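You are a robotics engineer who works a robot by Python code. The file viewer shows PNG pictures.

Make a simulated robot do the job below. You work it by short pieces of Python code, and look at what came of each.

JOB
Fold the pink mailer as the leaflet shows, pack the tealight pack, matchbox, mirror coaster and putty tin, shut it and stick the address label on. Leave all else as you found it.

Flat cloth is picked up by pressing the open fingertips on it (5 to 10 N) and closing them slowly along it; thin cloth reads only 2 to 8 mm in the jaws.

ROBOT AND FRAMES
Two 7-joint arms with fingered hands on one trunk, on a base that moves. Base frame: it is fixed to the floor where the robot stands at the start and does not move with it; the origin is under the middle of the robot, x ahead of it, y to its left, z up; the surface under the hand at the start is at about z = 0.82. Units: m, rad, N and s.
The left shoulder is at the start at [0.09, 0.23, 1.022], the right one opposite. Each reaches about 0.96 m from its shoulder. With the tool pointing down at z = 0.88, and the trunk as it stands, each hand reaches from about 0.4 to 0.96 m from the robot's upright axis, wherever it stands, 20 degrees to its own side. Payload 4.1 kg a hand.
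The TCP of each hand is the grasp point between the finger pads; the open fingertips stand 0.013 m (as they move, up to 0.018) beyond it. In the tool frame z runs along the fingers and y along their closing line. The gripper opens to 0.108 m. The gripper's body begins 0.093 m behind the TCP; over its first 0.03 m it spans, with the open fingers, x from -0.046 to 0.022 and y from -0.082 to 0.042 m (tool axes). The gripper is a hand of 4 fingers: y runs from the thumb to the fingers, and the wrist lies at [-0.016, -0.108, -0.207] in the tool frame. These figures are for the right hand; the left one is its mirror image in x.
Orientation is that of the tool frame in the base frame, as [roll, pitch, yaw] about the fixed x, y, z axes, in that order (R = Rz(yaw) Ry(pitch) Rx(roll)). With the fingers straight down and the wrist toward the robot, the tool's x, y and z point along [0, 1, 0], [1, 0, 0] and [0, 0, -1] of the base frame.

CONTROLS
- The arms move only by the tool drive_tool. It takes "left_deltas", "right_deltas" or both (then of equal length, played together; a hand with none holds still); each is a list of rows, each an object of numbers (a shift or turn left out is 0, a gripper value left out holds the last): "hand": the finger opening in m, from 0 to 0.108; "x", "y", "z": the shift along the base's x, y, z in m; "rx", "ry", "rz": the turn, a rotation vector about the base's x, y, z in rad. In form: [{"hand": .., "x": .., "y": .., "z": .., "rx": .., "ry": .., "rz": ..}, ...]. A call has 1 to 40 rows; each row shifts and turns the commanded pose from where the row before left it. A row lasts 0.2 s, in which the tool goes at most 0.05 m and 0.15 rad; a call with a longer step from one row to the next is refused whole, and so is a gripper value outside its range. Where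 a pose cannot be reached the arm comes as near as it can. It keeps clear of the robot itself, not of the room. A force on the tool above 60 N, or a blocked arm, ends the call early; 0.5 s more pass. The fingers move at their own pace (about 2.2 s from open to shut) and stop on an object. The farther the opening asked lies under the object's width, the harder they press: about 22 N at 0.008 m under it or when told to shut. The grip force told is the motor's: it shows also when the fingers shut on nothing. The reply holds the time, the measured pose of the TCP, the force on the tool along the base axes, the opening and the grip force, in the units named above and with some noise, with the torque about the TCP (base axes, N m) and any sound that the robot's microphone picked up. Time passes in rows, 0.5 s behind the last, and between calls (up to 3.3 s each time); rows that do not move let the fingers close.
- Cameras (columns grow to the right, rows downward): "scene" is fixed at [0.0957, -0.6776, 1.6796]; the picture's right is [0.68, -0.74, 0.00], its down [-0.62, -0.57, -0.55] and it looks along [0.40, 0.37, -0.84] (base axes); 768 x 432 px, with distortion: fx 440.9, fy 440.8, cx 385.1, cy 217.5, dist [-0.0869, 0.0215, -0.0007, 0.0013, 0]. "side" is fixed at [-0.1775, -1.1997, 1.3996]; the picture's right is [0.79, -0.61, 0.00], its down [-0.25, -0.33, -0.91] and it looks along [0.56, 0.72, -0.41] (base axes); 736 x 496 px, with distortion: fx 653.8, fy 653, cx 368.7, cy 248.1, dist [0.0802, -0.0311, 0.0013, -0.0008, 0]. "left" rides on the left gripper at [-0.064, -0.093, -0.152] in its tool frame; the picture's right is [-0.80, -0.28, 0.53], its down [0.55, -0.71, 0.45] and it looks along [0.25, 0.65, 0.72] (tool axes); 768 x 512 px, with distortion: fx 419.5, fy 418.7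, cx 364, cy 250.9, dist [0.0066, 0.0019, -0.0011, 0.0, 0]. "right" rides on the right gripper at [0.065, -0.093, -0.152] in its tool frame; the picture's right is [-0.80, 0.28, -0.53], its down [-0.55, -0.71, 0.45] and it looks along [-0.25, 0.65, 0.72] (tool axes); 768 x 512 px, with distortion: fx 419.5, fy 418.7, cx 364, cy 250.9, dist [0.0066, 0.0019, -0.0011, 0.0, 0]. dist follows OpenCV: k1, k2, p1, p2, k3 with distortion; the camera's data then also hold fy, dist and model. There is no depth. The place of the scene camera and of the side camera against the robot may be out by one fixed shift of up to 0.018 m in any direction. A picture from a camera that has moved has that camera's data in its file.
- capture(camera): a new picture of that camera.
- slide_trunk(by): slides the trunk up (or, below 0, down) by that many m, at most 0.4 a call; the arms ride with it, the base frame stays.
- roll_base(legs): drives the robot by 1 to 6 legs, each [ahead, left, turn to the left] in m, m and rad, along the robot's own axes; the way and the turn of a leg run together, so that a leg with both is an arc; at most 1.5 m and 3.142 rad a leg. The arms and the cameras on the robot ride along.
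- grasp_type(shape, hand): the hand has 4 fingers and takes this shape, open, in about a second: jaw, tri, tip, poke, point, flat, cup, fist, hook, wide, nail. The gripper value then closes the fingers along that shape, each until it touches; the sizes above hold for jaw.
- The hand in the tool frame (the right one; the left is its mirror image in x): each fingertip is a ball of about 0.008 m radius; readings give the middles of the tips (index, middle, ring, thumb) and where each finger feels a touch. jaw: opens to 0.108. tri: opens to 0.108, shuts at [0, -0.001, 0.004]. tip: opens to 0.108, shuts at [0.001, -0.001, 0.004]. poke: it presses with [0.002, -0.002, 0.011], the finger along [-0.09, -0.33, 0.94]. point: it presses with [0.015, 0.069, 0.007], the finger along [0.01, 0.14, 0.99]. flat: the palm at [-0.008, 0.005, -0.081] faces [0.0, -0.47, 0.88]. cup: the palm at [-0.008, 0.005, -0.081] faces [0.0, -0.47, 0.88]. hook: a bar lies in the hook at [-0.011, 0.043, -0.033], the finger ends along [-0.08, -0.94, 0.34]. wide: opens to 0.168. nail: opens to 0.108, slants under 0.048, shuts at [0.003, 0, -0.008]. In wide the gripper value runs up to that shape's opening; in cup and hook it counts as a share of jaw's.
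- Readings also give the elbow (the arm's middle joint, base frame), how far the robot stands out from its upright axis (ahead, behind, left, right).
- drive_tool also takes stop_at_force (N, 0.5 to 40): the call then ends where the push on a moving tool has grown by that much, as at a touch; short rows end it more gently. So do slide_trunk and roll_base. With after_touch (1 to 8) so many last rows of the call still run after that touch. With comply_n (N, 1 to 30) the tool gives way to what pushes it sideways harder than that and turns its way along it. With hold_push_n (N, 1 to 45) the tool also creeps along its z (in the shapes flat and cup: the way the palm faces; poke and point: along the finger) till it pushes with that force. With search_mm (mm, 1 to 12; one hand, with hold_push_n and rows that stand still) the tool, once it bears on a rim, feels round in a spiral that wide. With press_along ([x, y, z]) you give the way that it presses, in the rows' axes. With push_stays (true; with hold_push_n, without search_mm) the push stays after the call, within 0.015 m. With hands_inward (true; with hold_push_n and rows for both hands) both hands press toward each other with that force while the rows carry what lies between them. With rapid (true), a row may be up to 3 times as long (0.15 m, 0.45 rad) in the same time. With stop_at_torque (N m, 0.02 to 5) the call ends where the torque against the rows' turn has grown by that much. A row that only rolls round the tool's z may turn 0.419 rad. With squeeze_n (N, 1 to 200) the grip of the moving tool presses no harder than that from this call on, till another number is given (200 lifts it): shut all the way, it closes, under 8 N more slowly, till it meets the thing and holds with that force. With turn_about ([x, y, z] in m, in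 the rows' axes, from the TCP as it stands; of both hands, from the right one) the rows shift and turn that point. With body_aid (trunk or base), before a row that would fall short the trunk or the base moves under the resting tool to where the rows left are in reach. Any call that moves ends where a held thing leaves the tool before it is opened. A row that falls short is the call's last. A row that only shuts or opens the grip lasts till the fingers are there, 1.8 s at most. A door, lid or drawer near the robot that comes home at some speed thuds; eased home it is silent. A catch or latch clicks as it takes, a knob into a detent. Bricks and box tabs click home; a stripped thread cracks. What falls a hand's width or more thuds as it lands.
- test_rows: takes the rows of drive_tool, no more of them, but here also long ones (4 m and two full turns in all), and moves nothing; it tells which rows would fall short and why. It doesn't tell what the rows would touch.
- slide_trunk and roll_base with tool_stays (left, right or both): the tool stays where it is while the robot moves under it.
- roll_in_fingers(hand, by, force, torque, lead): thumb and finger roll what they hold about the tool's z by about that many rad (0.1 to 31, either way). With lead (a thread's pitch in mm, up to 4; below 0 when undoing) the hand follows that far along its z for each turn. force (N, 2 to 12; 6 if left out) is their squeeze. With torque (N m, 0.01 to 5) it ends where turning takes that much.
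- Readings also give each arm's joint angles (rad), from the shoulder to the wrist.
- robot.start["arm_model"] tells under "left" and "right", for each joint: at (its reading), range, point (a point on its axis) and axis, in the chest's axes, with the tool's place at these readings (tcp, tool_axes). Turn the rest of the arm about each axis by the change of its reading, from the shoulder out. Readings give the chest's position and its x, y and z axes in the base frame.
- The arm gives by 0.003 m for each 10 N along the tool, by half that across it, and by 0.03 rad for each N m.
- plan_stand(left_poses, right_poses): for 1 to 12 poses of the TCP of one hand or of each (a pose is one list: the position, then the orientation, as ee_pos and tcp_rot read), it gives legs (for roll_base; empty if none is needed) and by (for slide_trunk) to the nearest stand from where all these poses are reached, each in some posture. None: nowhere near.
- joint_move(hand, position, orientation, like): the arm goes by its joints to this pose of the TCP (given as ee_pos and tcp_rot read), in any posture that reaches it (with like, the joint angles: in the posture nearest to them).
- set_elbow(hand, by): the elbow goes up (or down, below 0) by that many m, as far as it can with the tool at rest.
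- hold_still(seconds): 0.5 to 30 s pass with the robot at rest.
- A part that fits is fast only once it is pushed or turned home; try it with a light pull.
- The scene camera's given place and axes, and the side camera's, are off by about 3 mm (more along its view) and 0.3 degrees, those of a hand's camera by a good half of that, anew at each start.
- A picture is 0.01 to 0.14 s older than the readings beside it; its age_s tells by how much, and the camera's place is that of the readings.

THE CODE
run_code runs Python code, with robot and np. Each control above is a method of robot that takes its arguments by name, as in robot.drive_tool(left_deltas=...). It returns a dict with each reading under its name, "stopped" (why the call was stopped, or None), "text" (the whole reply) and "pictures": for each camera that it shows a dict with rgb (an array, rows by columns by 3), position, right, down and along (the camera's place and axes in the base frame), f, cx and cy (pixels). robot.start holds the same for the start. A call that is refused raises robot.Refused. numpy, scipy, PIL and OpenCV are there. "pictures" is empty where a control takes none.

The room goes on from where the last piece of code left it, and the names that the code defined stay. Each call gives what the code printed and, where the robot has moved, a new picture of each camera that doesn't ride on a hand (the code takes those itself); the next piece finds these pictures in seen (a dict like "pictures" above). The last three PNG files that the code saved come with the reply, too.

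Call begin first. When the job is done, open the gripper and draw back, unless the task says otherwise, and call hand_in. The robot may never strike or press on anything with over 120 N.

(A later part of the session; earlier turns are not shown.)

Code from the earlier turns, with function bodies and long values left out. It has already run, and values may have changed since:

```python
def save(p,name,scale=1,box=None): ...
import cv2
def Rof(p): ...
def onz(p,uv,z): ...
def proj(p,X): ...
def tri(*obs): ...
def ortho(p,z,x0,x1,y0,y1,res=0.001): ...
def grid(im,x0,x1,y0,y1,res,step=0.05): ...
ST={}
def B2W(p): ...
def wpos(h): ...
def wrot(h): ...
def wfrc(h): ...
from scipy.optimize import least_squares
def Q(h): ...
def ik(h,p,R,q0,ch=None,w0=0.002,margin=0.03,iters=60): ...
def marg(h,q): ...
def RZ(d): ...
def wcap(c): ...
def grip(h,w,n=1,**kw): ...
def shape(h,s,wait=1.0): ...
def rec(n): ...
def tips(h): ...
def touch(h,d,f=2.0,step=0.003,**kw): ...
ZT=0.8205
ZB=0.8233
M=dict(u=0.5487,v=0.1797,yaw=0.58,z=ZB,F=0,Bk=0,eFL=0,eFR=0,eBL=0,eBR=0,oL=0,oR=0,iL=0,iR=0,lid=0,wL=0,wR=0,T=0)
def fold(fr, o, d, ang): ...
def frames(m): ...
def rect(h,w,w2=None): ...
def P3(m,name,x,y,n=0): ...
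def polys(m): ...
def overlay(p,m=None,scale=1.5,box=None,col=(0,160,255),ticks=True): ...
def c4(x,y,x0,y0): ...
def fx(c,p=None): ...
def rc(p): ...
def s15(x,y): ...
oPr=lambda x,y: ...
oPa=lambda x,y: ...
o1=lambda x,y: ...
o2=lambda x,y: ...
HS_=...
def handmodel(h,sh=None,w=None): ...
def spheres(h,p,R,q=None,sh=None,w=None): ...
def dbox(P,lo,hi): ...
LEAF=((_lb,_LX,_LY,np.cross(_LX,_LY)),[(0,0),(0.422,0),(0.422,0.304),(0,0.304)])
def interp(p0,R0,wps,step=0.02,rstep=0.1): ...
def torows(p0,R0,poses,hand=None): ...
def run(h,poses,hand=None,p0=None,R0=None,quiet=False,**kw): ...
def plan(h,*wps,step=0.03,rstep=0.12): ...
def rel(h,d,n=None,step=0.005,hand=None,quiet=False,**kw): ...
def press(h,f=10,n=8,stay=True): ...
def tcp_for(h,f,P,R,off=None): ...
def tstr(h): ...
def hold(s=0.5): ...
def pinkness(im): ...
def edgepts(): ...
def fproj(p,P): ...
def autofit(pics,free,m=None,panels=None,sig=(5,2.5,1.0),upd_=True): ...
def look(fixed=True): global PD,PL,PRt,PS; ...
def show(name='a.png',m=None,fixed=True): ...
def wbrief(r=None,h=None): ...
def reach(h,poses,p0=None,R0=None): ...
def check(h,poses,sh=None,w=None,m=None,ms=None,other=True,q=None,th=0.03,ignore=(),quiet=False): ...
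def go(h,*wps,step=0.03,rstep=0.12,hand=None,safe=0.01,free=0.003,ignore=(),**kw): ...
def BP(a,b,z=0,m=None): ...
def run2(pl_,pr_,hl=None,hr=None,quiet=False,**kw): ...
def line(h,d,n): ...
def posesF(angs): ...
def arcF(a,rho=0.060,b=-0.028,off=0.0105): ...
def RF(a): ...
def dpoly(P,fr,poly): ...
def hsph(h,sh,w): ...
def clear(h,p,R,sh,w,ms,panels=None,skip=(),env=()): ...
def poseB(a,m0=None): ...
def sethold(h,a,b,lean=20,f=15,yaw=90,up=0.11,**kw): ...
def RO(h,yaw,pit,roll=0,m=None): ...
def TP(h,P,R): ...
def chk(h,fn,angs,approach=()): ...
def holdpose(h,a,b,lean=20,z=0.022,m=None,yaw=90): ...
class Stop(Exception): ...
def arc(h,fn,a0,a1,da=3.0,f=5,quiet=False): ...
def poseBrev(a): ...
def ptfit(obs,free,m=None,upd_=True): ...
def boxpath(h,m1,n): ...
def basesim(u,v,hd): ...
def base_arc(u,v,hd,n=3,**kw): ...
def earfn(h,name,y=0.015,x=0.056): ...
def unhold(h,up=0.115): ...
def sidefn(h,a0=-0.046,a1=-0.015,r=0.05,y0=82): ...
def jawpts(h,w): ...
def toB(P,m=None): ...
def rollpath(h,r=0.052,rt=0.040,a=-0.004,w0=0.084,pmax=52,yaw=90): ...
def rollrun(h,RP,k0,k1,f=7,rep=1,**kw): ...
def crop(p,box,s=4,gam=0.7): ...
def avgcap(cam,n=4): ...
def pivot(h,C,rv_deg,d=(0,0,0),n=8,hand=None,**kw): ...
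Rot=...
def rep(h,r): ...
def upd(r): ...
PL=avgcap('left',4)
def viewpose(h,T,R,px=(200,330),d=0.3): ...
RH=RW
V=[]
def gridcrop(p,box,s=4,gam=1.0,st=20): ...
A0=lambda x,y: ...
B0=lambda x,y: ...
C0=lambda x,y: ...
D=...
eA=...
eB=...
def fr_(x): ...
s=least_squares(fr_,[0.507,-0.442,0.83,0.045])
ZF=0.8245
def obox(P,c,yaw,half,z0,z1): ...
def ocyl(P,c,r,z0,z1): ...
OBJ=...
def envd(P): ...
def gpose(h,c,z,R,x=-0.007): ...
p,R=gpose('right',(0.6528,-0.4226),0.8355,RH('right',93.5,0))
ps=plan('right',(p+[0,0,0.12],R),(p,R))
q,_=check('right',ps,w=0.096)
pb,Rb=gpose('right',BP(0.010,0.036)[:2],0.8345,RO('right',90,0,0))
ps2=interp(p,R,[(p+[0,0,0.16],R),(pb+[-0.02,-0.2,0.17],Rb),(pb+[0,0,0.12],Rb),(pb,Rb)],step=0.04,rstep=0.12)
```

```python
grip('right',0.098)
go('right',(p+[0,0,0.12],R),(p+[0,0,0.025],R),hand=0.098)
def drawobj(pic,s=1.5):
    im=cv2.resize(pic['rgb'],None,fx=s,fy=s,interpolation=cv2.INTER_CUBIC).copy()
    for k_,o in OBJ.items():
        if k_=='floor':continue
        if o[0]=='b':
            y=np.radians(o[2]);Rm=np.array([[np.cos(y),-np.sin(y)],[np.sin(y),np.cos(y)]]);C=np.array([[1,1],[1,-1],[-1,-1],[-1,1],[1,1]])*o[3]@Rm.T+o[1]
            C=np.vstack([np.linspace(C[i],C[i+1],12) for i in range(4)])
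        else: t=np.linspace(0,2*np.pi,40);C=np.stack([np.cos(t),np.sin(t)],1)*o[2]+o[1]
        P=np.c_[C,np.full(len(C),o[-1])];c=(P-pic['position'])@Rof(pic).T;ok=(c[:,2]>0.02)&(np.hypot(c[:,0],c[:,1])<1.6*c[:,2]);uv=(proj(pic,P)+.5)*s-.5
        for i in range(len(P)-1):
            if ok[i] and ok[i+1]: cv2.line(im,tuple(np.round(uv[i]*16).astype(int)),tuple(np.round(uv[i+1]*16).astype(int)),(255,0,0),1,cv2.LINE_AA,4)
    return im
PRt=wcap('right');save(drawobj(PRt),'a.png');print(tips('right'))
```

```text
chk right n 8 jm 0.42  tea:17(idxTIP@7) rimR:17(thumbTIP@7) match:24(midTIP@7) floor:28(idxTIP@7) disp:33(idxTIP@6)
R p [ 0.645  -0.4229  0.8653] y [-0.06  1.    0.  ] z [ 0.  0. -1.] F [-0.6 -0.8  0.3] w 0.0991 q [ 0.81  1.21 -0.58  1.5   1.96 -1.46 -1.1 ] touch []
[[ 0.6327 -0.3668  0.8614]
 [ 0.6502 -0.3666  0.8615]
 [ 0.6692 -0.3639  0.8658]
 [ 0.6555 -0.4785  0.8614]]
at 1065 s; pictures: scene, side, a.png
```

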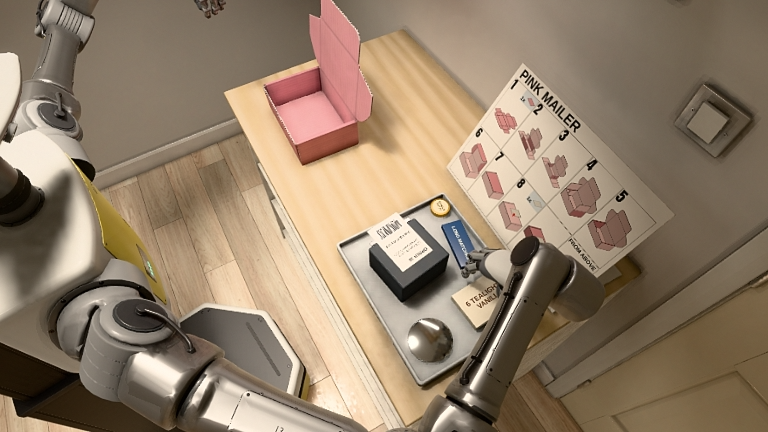

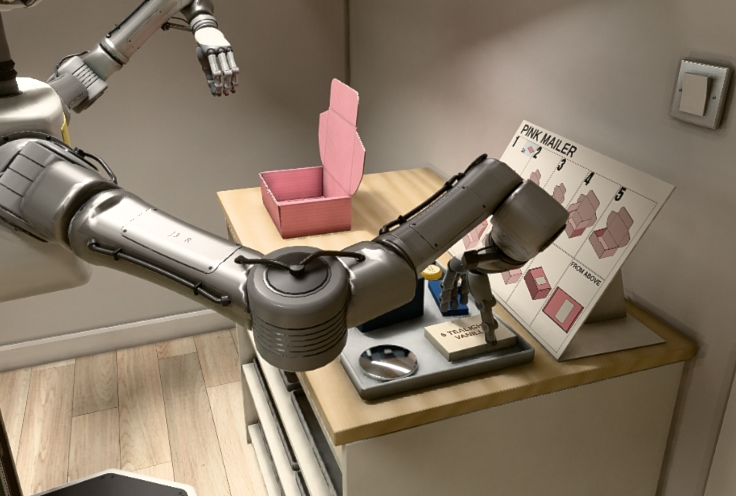

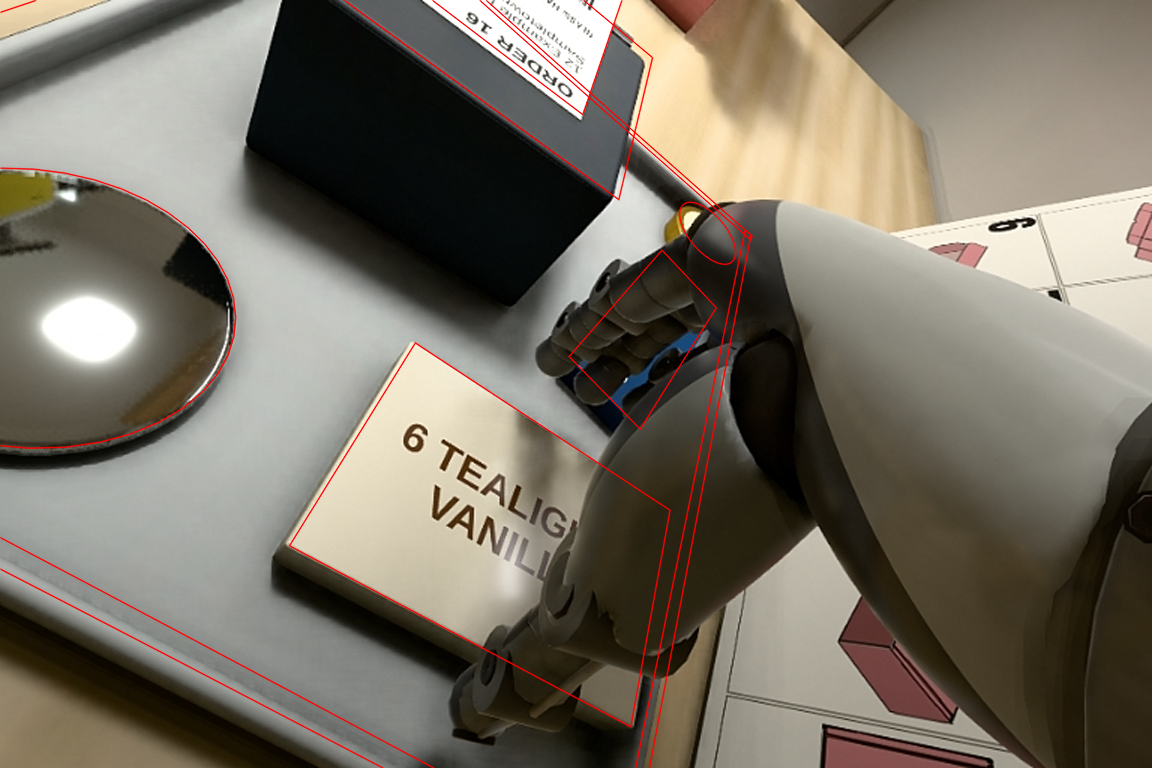

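```python
print('elbow',B2W(ST['right_elbow']))
r=touch('right',[0,0,-0.032],f=2.0,step=0.002);print(r['stopped'],tips('right'),ST['right_touch'])
rel('right',[0,0,0.0012],quiet=True)
r=grip('right',0.0,n=4,squeeze_n=14);hold(0.6);print(ST['right_grip_width'],ST['right_finger_force'],ST['right_touch'],wfrc('right'),tips('right'))
zg=wpos('right')[2]
rel('right',[0,0,0.04],step=0.008);hold(1.0);print(ST['right_mean force'],ST['right_grip_width'],zg)
PRt=wcap('right');save(drawobj(PRt),'a.png')
```

```text
elbow [ 0.3308 -0.6178  1.0499]
stopped in row 15 (right hand): the force on the tool changed by as much as was asked; the commanded pose now lies on the row's line, as far along as the tool got [[ 0.6334 -0.3681  0.8356]
 [ 0.6509 -0.3678  0.8357]
 [ 0.6699 -0.3651  0.84  ]
 [ 0.6562 -0.4797  0.8356]] None
0.0741 13.9 [[0.009, 0.0366, 0.0039], [-0.0097, 0.0367, 0.0044], [-0.027, 0.0374, 0.0], [-0.0051, -0.0416, 0.0029]] [-0.2589 -0.5029  0.9   ] [[ 0.6344 -0.383   0.8353]
 [ 0.6536 -0.381   0.8356]
 [ 0.6704 -0.3799  0.8397]
 [ 0.6536 -0.472   0.8366]]
R p [ 0.6444 -0.4223  0.8795] y [-0.06  1.    0.  ] z [ 0.  0. -1.] F [1.1 0.7 0.1] w 0.0738 q [ 0.83  1.22 -0.56  1.5   1.97 -1.49 -1.08] touch [0, 1, 2, 3]
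[-0.39, -0.03, -0.7] 0.0737 0.8395
at 1075 s; pictures: scene, side, a.png
```

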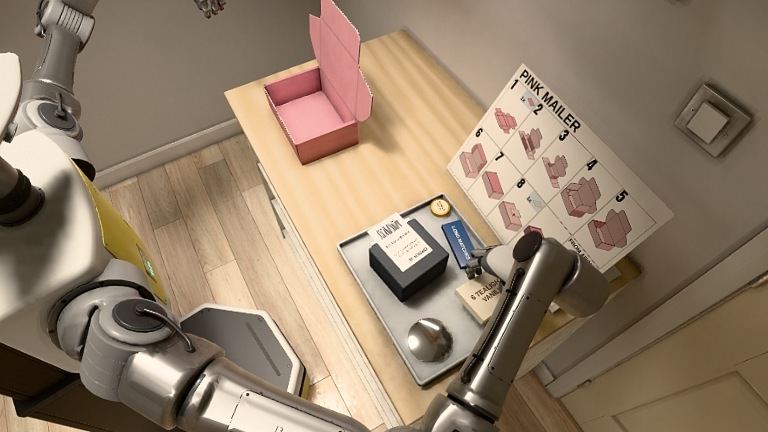

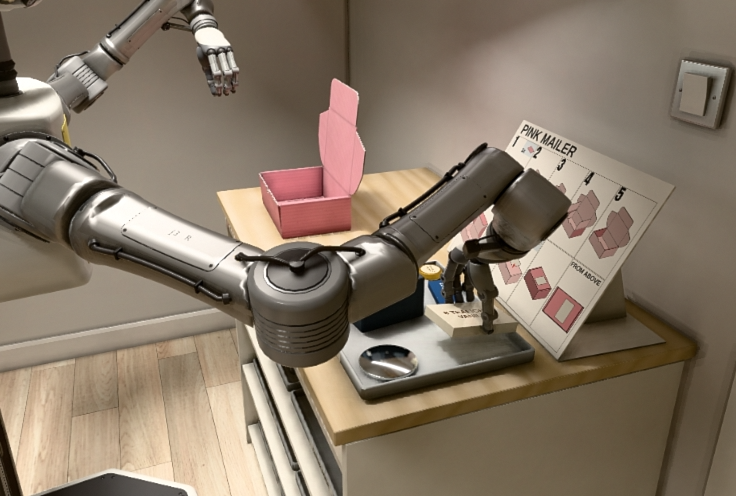

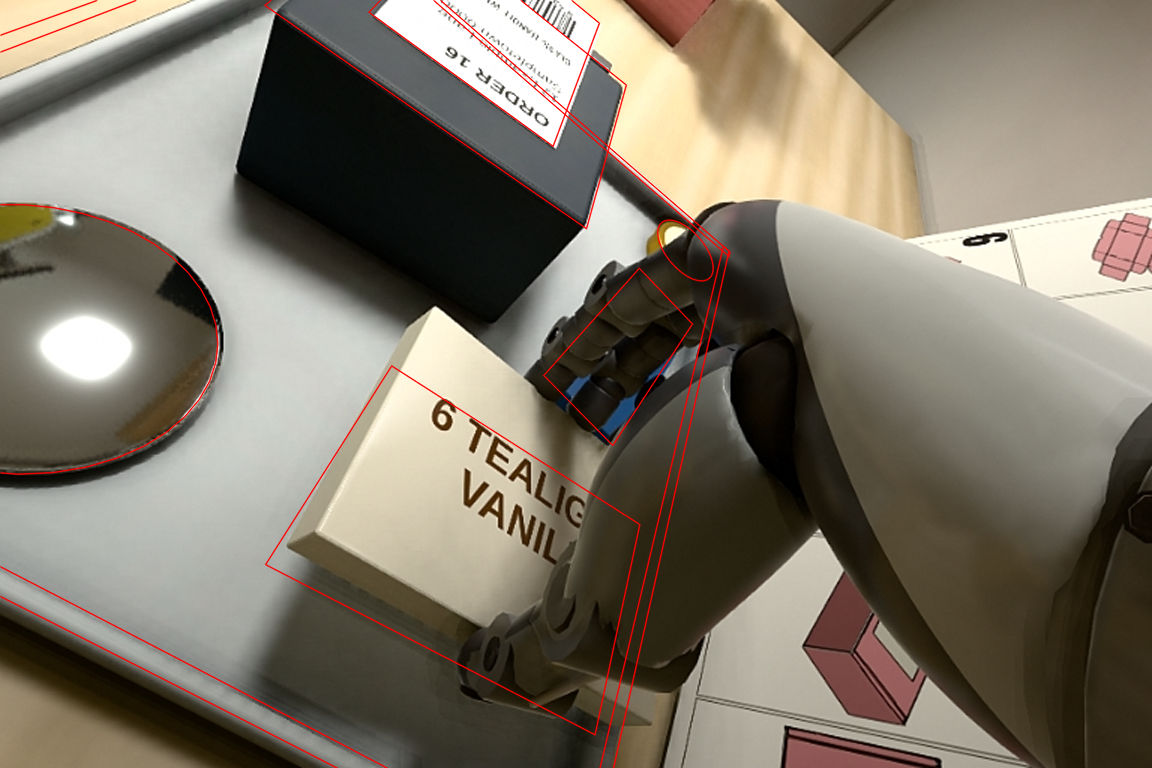

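```python
def fitbox(obs,half,x0):
    def f(x):
        Rm=Rot.from_euler('xyz',x[3:],degrees=True)
        return np.concatenate([proj(p_,(x[:3]+Rm.apply(np.array(c)*half))[None])[0]-uv for p_,c,uv in obs])
    s=least_squares(f,x0,x_scale=[.01,.01,.01,5,5,5]);print(s.x.round(4),np.round(s.fun,1));return s.x
k=lambda x,y:np.array([(x+.5)/1.5-.5,(y+.5)/1.5-.5])
x=fitbox([(PRt,(-1,1,1),k(434,307)),(PRt,(-1,-1,1),k(316,534)),(PRt,(-1,-1,-1),k(287,546)),(PRt,(-1,1,-1),k(413,326)),(PRt,(1,-1,-1),k(650,724))],np.array([0.059,0.040,0.008]),[0.6528,-0.4226,0.873,0,10,3])
hold(1.5);P2=wcap('right');PD=wcap('side');save(np.hstack([crop(P2,(150,150,480,512),2,1.0),crop(PD,(400,250,560,380),724/130,1.0)[:724]]),'a.png');print(np.abs(P2['rgb'].astype(int)-PRt['rgb'])[200:480,180:450].mean(),ST['right_mean force'],ST['right_wrist_torque'])
```

```text
[ 0.6529 -0.4228  0.8761 -1.6297  2.8383  6.2016] [ 0.5 -2.7 -2.  -1.7  2.9  2.4 -0.6  1.8 -0.9  0.3]
3.498840388007055 [-0.01, -0.09, -0.93] [0.02, 0.01, 0.0]
at 1076 s; pictures: scene, side, a.png
```

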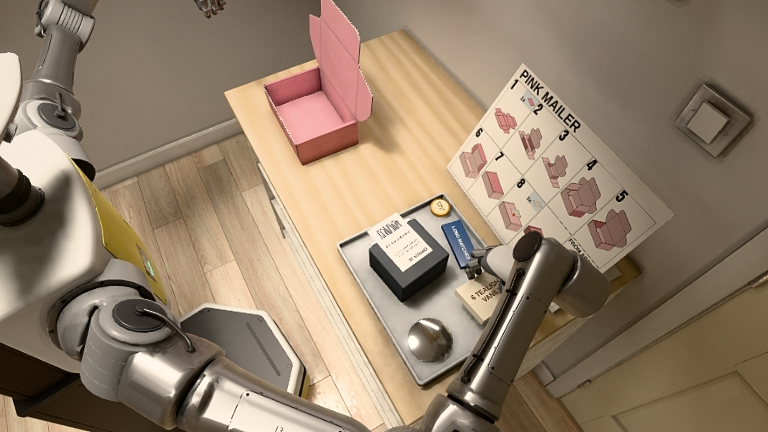

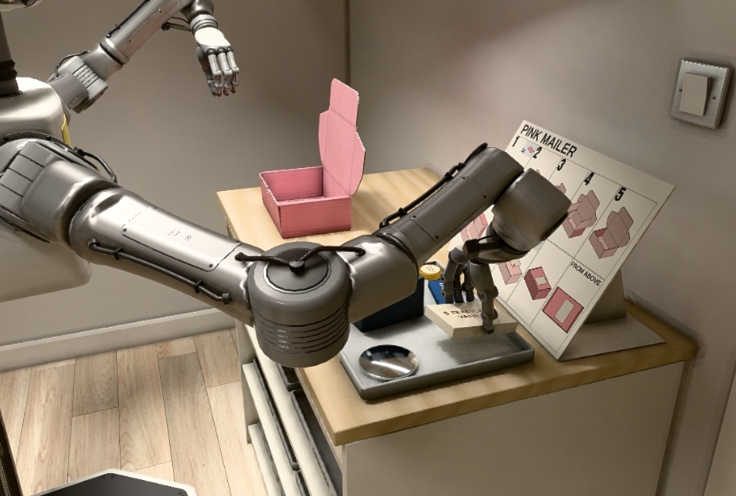

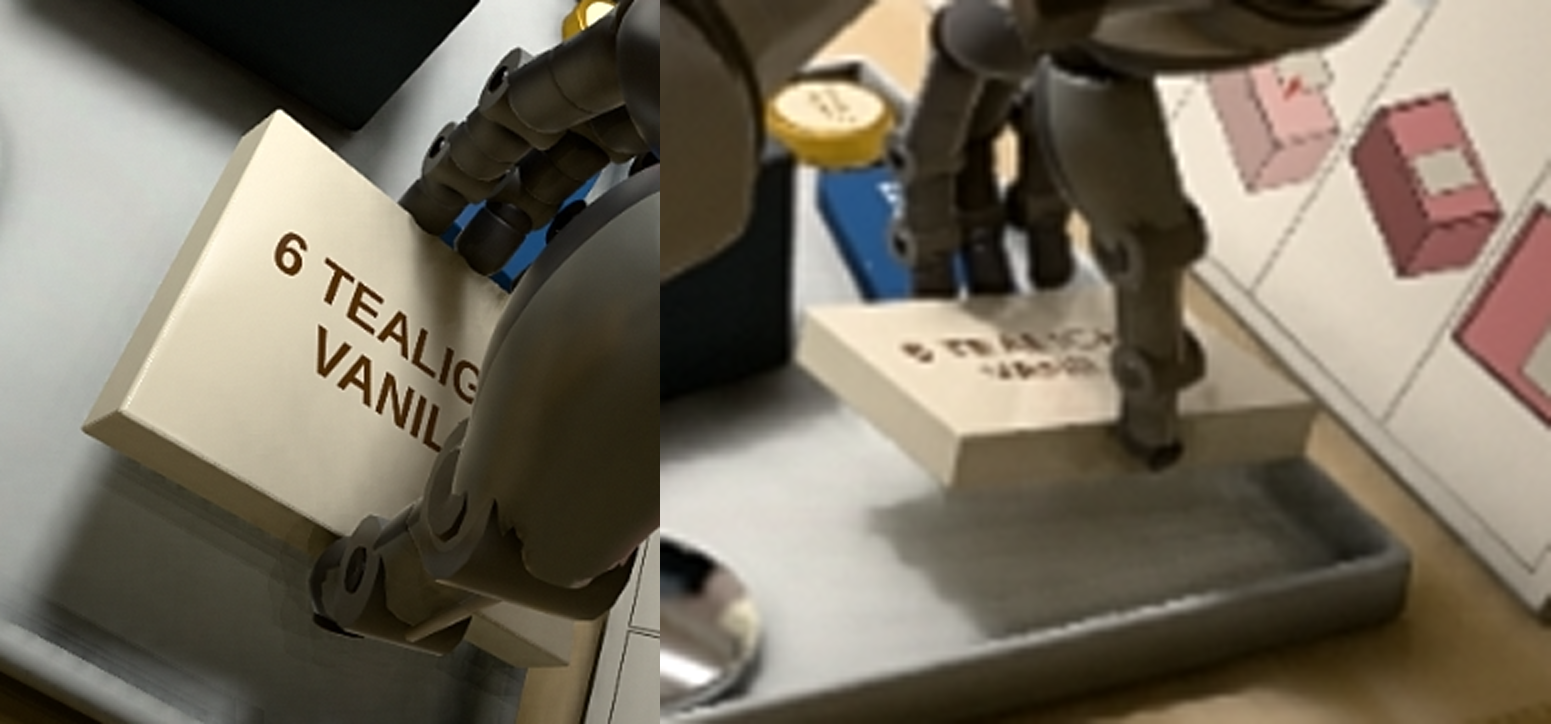

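```python
ZF=0.826;del OBJ['tea']
offT=wrot('right').inv().apply(x[:3]-wpos('right'));print(offT)
Rb=RO('right',87.3,0,0);cb=BP(0.007,0.030,0.0085);pb=cb-Rb.apply(offT)
go('right',(wpos('right')+[0,0,0.11],None),(np.array([0.56,-0.20,0.99]),None),(pb+[-0.01,-0.1,0.15],Rb),(pb+[0,0,0.105],Rb),step=0.025)
look();autofit([PL,PS,PD],['u','v','yaw'],panels=['F','Bk','lid','oR','oL','T','wL','wR'],sig=(2,1.0));show('a.png');print(ST['right_grip_width'])
```

```text
[-0.0083 -0.0011  0.0032]
  chk right n 34 jm 0.37  disp:43(idxTIP@0)
R p [0.5492 0.2338 0.9407] y [ 0.07  1.   -0.  ] z [-0. -0. -1.] F [ 0.2  0.2 -0.1] w 0.0746 q [ 1.46  0.17 -1.03  1.37  1.34 -1.14  0.06] touch [0, 1, 3]
fit {'u': 0.5458, 'v': 0.2008, 'yaw': -0.9} score 27.5
0.0746
at 1084 s; pictures: scene, side, a.png
```

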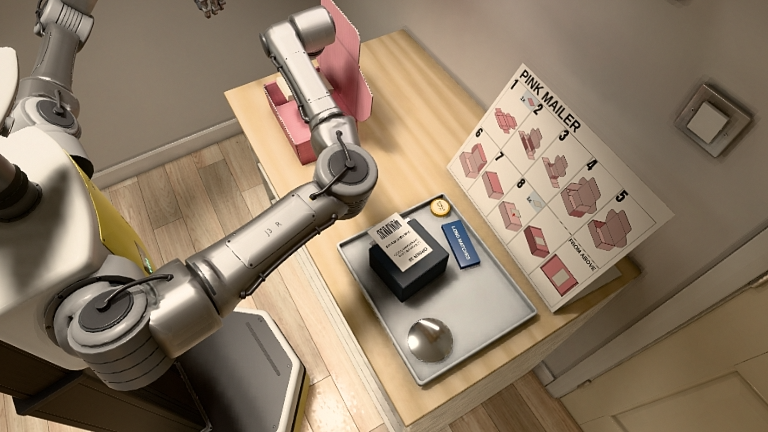

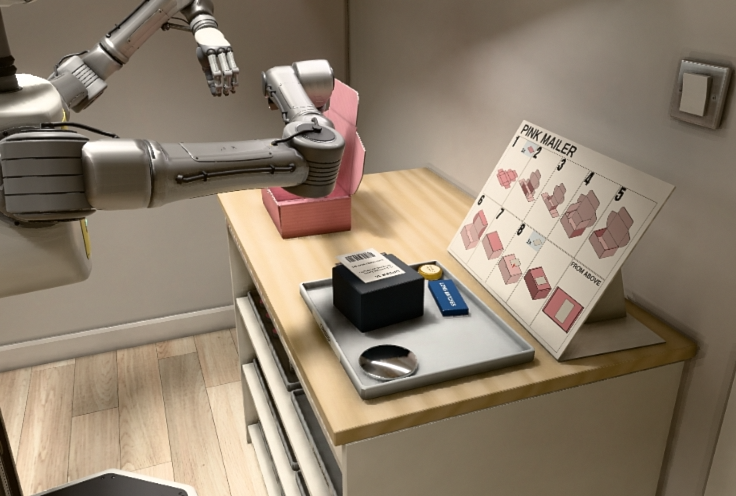

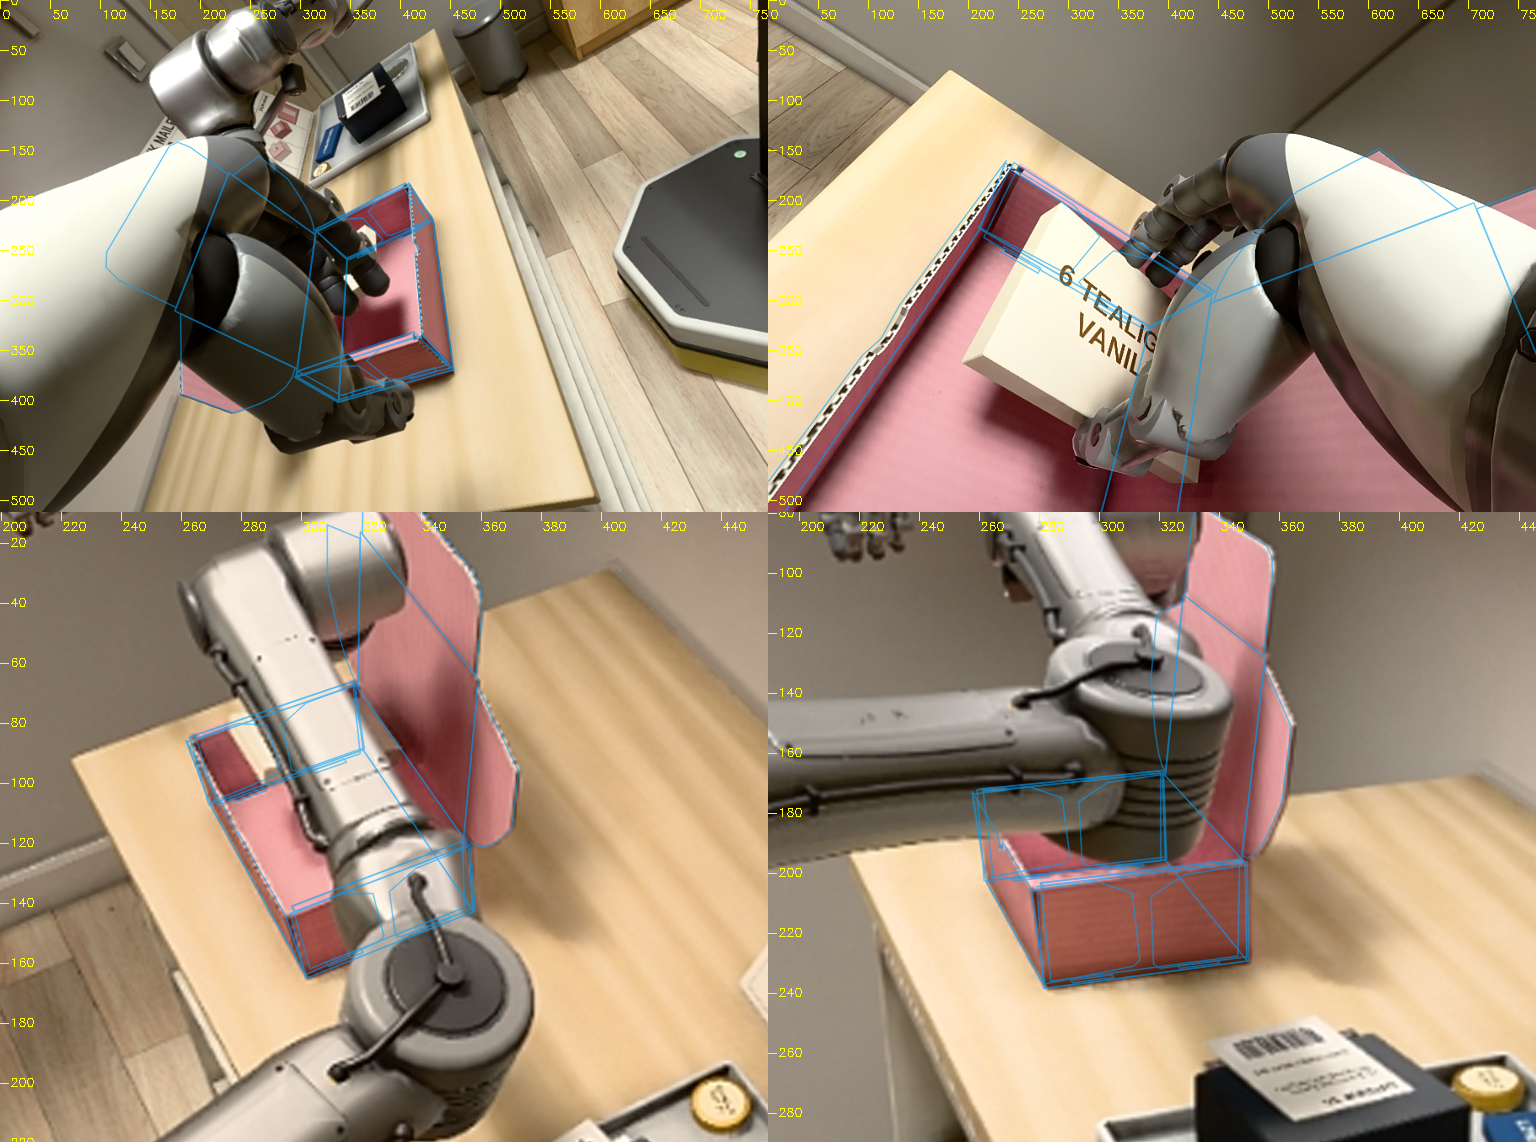

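```python
M.update(u=0.5475,v=0.202,yaw=-1.2)
cb=BP(0.006,0.031,0.0085);pb=cb-Rb.apply(offT);print(B2W(ST['right_elbow']))
go('right',(pb+[0,0,0.015],Rb),step=0.012,stop_at_force=3)
r=touch('right',[0,0,-0.02],f=2.5,step=0.0015);print(r['stopped'],wpos('right'),toB(tips('right')),B2W(ST['right_elbow']))
r=grip('right',0.089,n=3);hold(0.5);print(ST['right_grip_width'],ST['right_touch'],wfrc('right'))
rel('right',[0,0,0.03],step=0.008);go('right',(wpos('right')+[0,0,0.09],None),free=0.0)
PRt=wcap('right');save(overlay(PRt),'a.png')
```

```text
[ 0.4573 -0.2025  1.0803]
  chk right n 8 jm 0.53  base:15(idxTIP@7) iL:16(ring1@7) table:18(idxTIP@7) sL:18(ring1@6) eBL:23(ring1@7) oL:24(ring1@7) lid:26(wrist@7) eFL:29(mid1@7)
R p [0.548  0.2336 0.8602] y [ 0.07  1.   -0.  ] z [ 0. -0. -1.] F [-0.1 -0.1  0. ] w 0.0381 q [ 1.35  0.14 -1.1   1.36  1.23 -1.06  0.05] touch []
STOPPED stopped in row 8 (right hand): the held thing left the tool; the commanded pose is now the measured one
stopped in row 7 (right hand): the force on the tool changed by as much as was asked; the commanded pose now lies on the row's line, as far along as the tool got [0.5485 0.2325 0.8538] [[-0.0082  0.0355  0.0256]
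 [ 0.011   0.0337  0.0275]
 [ 0.0281  0.0335  0.0304]
 [-0.0014  0.0277  0.0291]] [ 0.448  -0.2053  1.0271]
0.0888 None [ 0.9218  0.4003 -0.2   ]
R p [0.5478 0.2328 0.8834] y [ 0.07  1.   -0.  ] z [ 0. -0. -1.] F [-0.6  0.3  0.5] w 0.0888 q [ 1.38  0.15 -1.08  1.37  1.25 -1.09  0.06] touch []
  chk right n 3 jm 0.56  iL:18(idxTIP@0) sL:20(idxTIP@0) oL:27(idxTIP@0) eBL:30(ringTIP@0)
R p [0.5487 0.2321 0.9726] y [ 0.07  1.   -0.  ] z [ 0. -0. -1.] F [ 1.  -0.2 -0.7] w 0.0888 q [ 1.5   0.17 -0.98  1.38  1.34 -1.2   0.08] touch []
at 1094 s; pictures: scene, side, a.png
```

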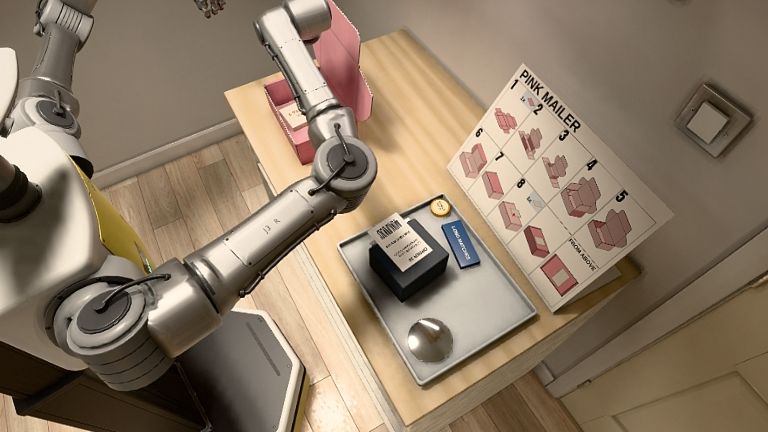

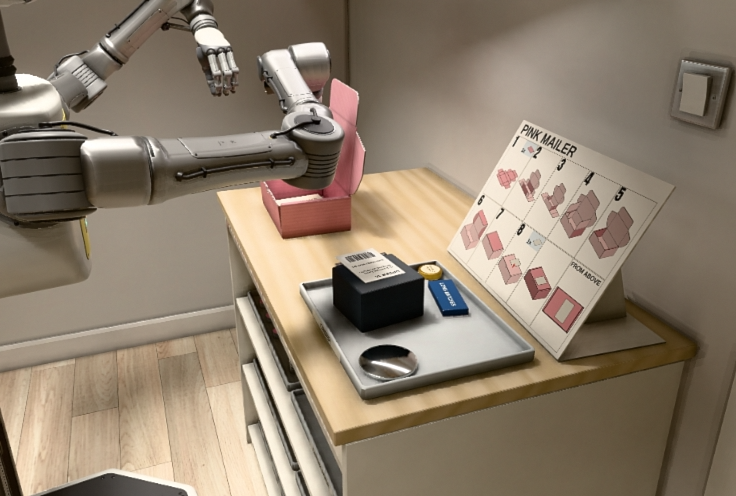

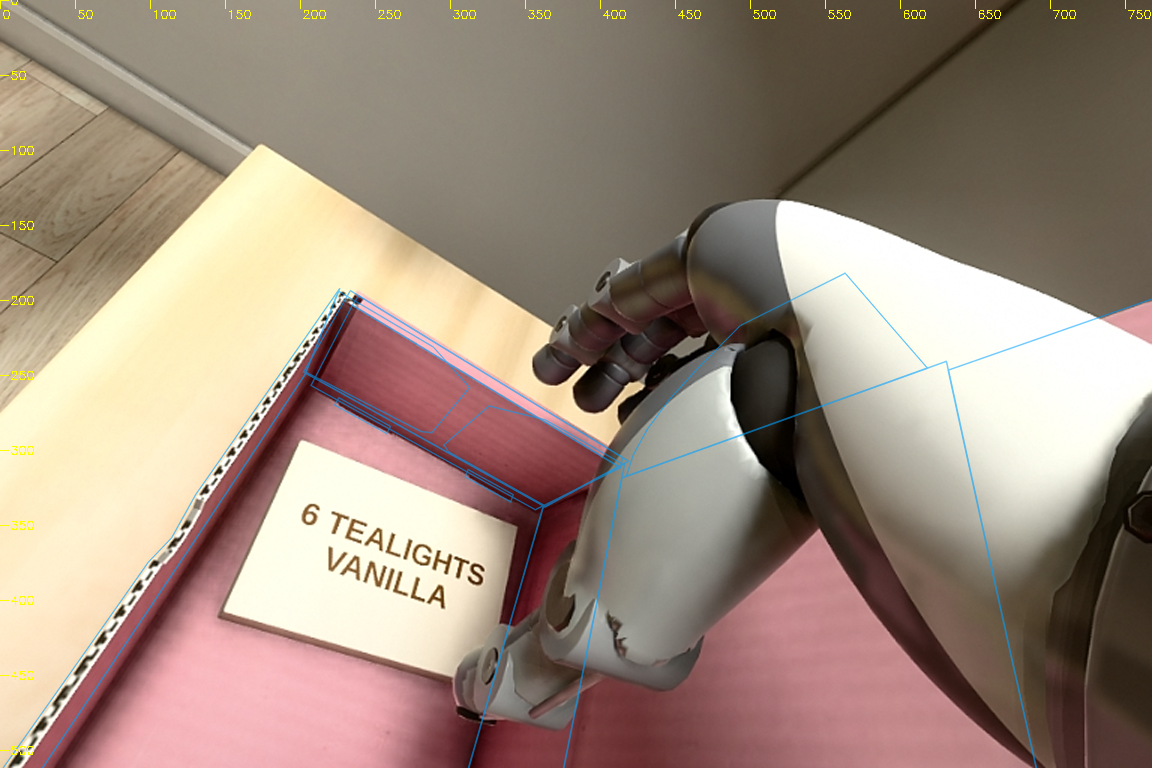

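```python
_go0=go
def go(h,*wps,**kw):
    r=_go0(h,*wps,**kw)
    if r['stopped']: raise Stop(r['stopped'])
    return r
autofit([PRt],['u','v','yaw'],panels=['F','oL','lid','wL'],sig=(1.5,1.0),upd_=False)
for px in[(300,440),(517,526),(223,613)]: print(toB(onz(PRt,k(*px),M['z']+0.016)).round(4))
for s_ in HS_: print(s_,HS_[s_])
```

```text
fit {'u': 0.5511, 'v': 0.203, 'yaw': -1.3} score 24.0
[-0.0617  0.0749  0.016 ]
[0.0576 0.089  0.016 ]
[-0.0521 -0.0047  0.016 ]
jaw {0.108: [[(10, 48, -36), (9.5, 55, -10), (9, 61, 4)], [(-10, 58, -42), (-10, 62, -12), (-10, 62, 4)], [(-29, 62, -45), (-28, 63, -15), (-28, 62, 0)], [(2, -52, -55), (-4, -60, -19), (-7, -61, 2)]], 0.05: [[(10, 33, -34), (9, 33, -8), (9, 33, 4)], [(-10, 46, -37), (-10, 40, -10), (-10, 33, 4)], [(-28, 46, -38), (-27, 40, -13), (-27, 33, 0)], [(4, -45, -52), (0, -40, -17), (-3, -33, 3)]], 0.0: [[(10, 15, -34), (9, 9, -8), (9, 8, 4)], [(-10, 33, -33), (-10, 17, -10), (-10, 8, 4)], [(-28, 33, -36), (-27, 17, -13), (-27, 8, 0)], [(5, -35, -50), (3, -19, -17), (1, -9, 3)]]}
tip {0.108: [[(5, 48, -36), (2, 55, -10), (0, 61, 3)], [(-10, 32, -33), (-10, 3, -35), (-10, -5, -54)], [(-28, 28, -38), (-27, -2, -42), (-27, -8, -62)], [(2, -52, -55), (-4, -60, -19), (-7, -61, 2)]], 0.03: [[(5, 36, -34), (2, 30, -8), (0, 23, 4)], [(-10, 32, -33), (-10, 3, -35), (-10, -5, -54)], [(-28, 28, -38), (-27, -2, -42), (-27, -8, -62)], [(4, -42, -52), (1, -33, -17), (-1, -23, 3)]], 0.0: [[(5, 18, -34), (3, 11, -8), (2, 7, 4)], [(-10, 32, -33), (-10, 3, -35), (-10, -5, -54)], [(-28, 28, -38), (-27, -2, -42), (-27, -8, -62)], [(5, -35, -50), (3, -19, -17), (0, -8, 3)]]}
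nail {0.108: [[(5, 48, -36), (2, 55, -10), (0, 61, 3)], [(-10, 32, -33), (-10, 3, -35), (-10, -5, -54)], [(-28, 28, -38), (-27, -2, -42), (-27, -8, -62)], [(2, -52, -55), (-4, -60, -19), (-7, -61, 2)]], 0.04: [[(5, 53, -42), (2, 42, -17), (1, 27, -7)], [(-10, 32, -33), (-10, 3, -35), (-10, -5, -54)], [(-28, 28, -38), (-27, -2, -42), (-27, -8, -62)], [(4, -46, -55), (1, -53, -20), (-1, -28, -9)]], 0.0: [[(5, 38, -35), (3, 22, -14), (3, 7, -8)], [(-10, 32, -33), (-10, 3, -35), (-10, -5, -54)], [(-28, 28, -38), (-27, -2, -42), (-27, -8, -62)], [(5, -36, -52), (3, -33, -18), (2, -7, -9)]]}
poke {0: [[(6, 15, -34), (4, 5, -9), (2, 0, 3)], [(-10, 32, -33), (-10, 3, -35), (-10, -5, -54)], [(-28, 28, -38), (-27, -2, -42), (-27, -8, -62)], [(8, -52, -53), (7, -27, -27), (6, -4, -44)]]}
point {0: [[(13, 54, -40), (14, 63, -12), (15.5, 68, 0.7)], [(-10, 32, -33), (-10, 3, -35), (-10, -5, -54)], [(-28, 28, -38), (-27, -2, -42), (-27, -8, -62)], [(12, -25, -52), (12, 6, -27), (11.6, 35.5, -29)]]}
flat {0: [[(12, 72, -53), (12, 92, -36), (13, 104, -26)], [(-12, 78, -55), (-12, 100, -34), (-13, 114, -21)], [(-33, 72, -53), (-34, 92, -36), (-35, 104, -26)], [(12, 0, -65), (13, 33, -42), (13, 53, -31)]]}
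wide {0.168: [[(9, 73, -57), (8, 88, -33), (8, 90, -19)], [(-10, 82, -65), (-10, 93, -37), (-10, 92, -19)], [(-28, 82, -66), (-28, 92, -39), (-28, 91, -23)], [(2, -53, -57), (-5, -72, -27), (-9, -90, -16)]], 0.108: [[(10, 48, -36), (9.5, 55, -10), (9, 61, 4)], [(-10, 58, -42), (-10, 62, -12), (-10, 62, 4)], [(-29, 62, -45), (-28, 63, -15), (-28, 62, 0)], [(2, -52, -55), (-4, -60, -19), (-7, -61, 2)]]}
at 1094 s; pictures: none, as the robot has not moved
```

```python
M.update(u=0.549,v=0.2025,yaw=-1.25)
c_=[onz(PRt,k(*px),M['z']+0.016) for px in[(300,440),(517,526),(223,613)]]
def setbox(name,c,yaw,half,z0,z1): OBJ[name]=('b',tuple(c[:2]),yaw,half,z0,z1)
setbox('tea',(c_[1]+c_[2])/2,np.degrees(np.arctan2(*(c_[1]-c_[0])[1::-1])),(0.059,0.04),ZB,ZB+0.016);print(OBJ['tea'],toB(np.array(c_)))
TIPS={'poke':np.array([0.002,0,0.003]),'point':np.array([0.0155,0.068,0.0007])}
def TPs(h,sh,P,R): return np.array(P)-R.apply(TIPS[sh]*[1 if h=='right' else -1,1,1]),R
res=[]
for sh in TIPS:
  for yaw in(60,75,90,105):
    for pit in(-10,0,10,20):
      for roll in(0,8,16,24):
        R=RO('right',yaw,pit,roll);p,R=TPs('right',sh,BP(-0.0655,0.018,0.0125),R)
        c=clear('right',p,R,sh,0,[M],panels=['F','Bk','lid','iL','iR','sR','wR','T'],skip=('idxTIP','idx2'));c2=clear('right',p,R,sh,0,[M],panels=['F'],env=['tea'])
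        q,e=ik('right',p,R,Q('right'),margin=0)
        res.append((round(c[0],4),round(c2[0],4),sh,yaw,pit,roll,c[1:],c2[1:],round(e,3),round(marg('right',q),2)))
for r_ in sorted(res,key=lambda t:-min(t[0],t[1]+0.004))[:12]: print(r_)
```

```text
('b', (np.float64(0.5511109616929111), np.float64(0.24405829904497472)), np.float64(5.53170386310582), (0.059, 0.04), 0.8233, 0.8393) [[-0.0632  0.0743  0.016 ]
 [ 0.056   0.0885  0.016 ]
 [-0.0536 -0.0053  0.016 ]]
(np.float64(0.0066), np.float64(0.0017), 'point', 90, -10, 0, ('F', 'idx1'), ('tea', 'idx2'), 0.0, 0.67)
(np.float64(0.0062), np.float64(0.0017), 'point', 90, 0, 0, ('F', 'thumb1'), ('tea', 'idx2'), 0.0, 0.73)
(np.float64(0.0075), np.float64(0.0014), 'point', 105, -10, 0, ('F', 'idx1'), ('tea', 'idx2'), 0.0, 0.63)
(np.float64(0.0059), np.float64(0.0013), 'poke', 90, 10, 16, ('F', 'thumb2'), ('tea', 'idx2'), 0.0, 0.59)
(np.float64(0.0073), np.float64(0.0011), 'poke', 90, 0, 16, ('F', 'idx1'), ('tea', 'idx2'), 0.0, 0.53)
(np.float64(0.0084), np.float64(0.0011), 'point', 105, 0, 0, ('F', 'idx1'), ('tea', 'idx2'), 0.0, 0.68)
(np.float64(0.0068), np.float64(0.001), 'poke', 90, -10, 16, ('F', 'idx1'), ('tea', 'idx2'), 0.0, 0.45)
(np.float64(0.0092), np.float64(0.0009), 'point', 90, 0, 8, ('F', 'idx1'), ('tea', 'idx2'), 0.0, 0.71)
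(np.float64(0.0094), np.float64(0.0008), 'point', 90, -10, 8, ('F', 'idx1'), ('tea', 'idx2'), 0.0, 0.65)
(np.float64(0.0065), np.float64(0.0005), 'poke', 90, 20, 24, ('F', 'thumb2'), ('tea', 'idx2'), 0.0, 0.6)
(np.float64(0.0067), np.float64(0.0004), 'point', 105, -10, 8, ('T', 'wrist'), ('tea', 'idx2'), 0.0, 0.6)
(np.float64(0.0043), np.float64(0.0018), 'poke', 90, -10, 8, ('F', 'thumb2'), ('tea', 'idx2'), 0.0, 0.48)
at 1094 s; pictures: none, as the robot has not moved
```

```python
shape('right','tip',0);grip('right',0.06,n=2,squeeze_n=200)
c0=np.array([*OBJ['tea'][1],ZB+0.016]);R=RO('right',60,0.6)
p=c0+[0,0,0.0135+0.008]
go('right',(p+[0,0,0.09],R),(p,R))
r=touch('right',[0,0,-0.016],f=1.5,step=0.0015);print(wpos('right'),tips('right')[[0,3]])
press('right',2.5,n=5,stay=False)
c1=BP(0.011,0.040,0.016);dy=M['yaw']-OBJ['tea'][2]
p0,R0=wpos('right'),wrot('right');ps=[(c0+(c1-c0)*t+RZ(dy*t).apply(p0-c0),RZ(dy*t)*R0) for t in np.linspace(0,1,11)[1:]]
r=run('right',ps,hold_push_n=2.5,press_along=[0,0,-1])
rel('right',[0,0,0.02],quiet=True);go('right',(BP(0,-0.02,0.13),RO('right',80,0)))
look();autofit([PL,PRt,PS,PD],['u','v','yaw'],panels=['F','Bk','lid','oR','oL','T','wL','wR'],sig=(2,1.0));save(np.vstack([overlay(PRt),drawobj(PRt)]),'a.png')
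```

```text
chk right n 7 jm 0.51  tea:10(idxTIP@6) iL:20(idx1@6) sL:23(idx1@6) base:26(idxTIP@6) eBL:28(idx1@6) lid:28(ring0@6) Bk:28(ring0@6) oL:29(idx1@6) table:29(idxTIP@6)
R p [0.5501 0.2469 0.8612] y [0.52 0.86 0.01] z [ 0.    0.01 -1.  ] F [-1.4  0.4 -0.5] w 0.0624 q [ 1.35  0.11 -1.19  1.43  0.87 -1.12  0.72] touch []
[0.5515 0.245  0.853 ] [[0.5711 0.2776 0.8491]
 [0.5353 0.2104 0.8492]]
R p [0.5519 0.2452 0.8527] y [0.52 0.86 0.01] z [ 0.    0.01 -1.  ] F [-0.3 -0.1  2.5] w 0.0624 q [ 1.33  0.11 -1.2   1.42  0.86 -1.11  0.71] touch [3]
R p [0.5592 0.2433 0.8515] y [0.62 0.79 0.01] z [ 0.    0.01 -1.  ] F [-0.2 -0.2  2.7] w 0.0639 q [ 1.33  0.09 -1.2   1.4   0.8  -1.17  0.83] touch [0, 3]
  chk right n 4 jm 0.56  lid:25(ring1@0)
R p [0.547  0.1829 0.9516] y [0.19 0.98 0.01] z [ 0.01  0.01 -1.  ] F [-0.6 -0.1 -0.3] w 0.0625 q [ 1.41  0.31 -1.03  1.61  1.23 -1.18  0.29] touch []
fit {'u': 0.5496, 'v': 0.2019, 'yaw': -1.3} score 50.9
at 1107 s; pictures: scene, side, a.png
```

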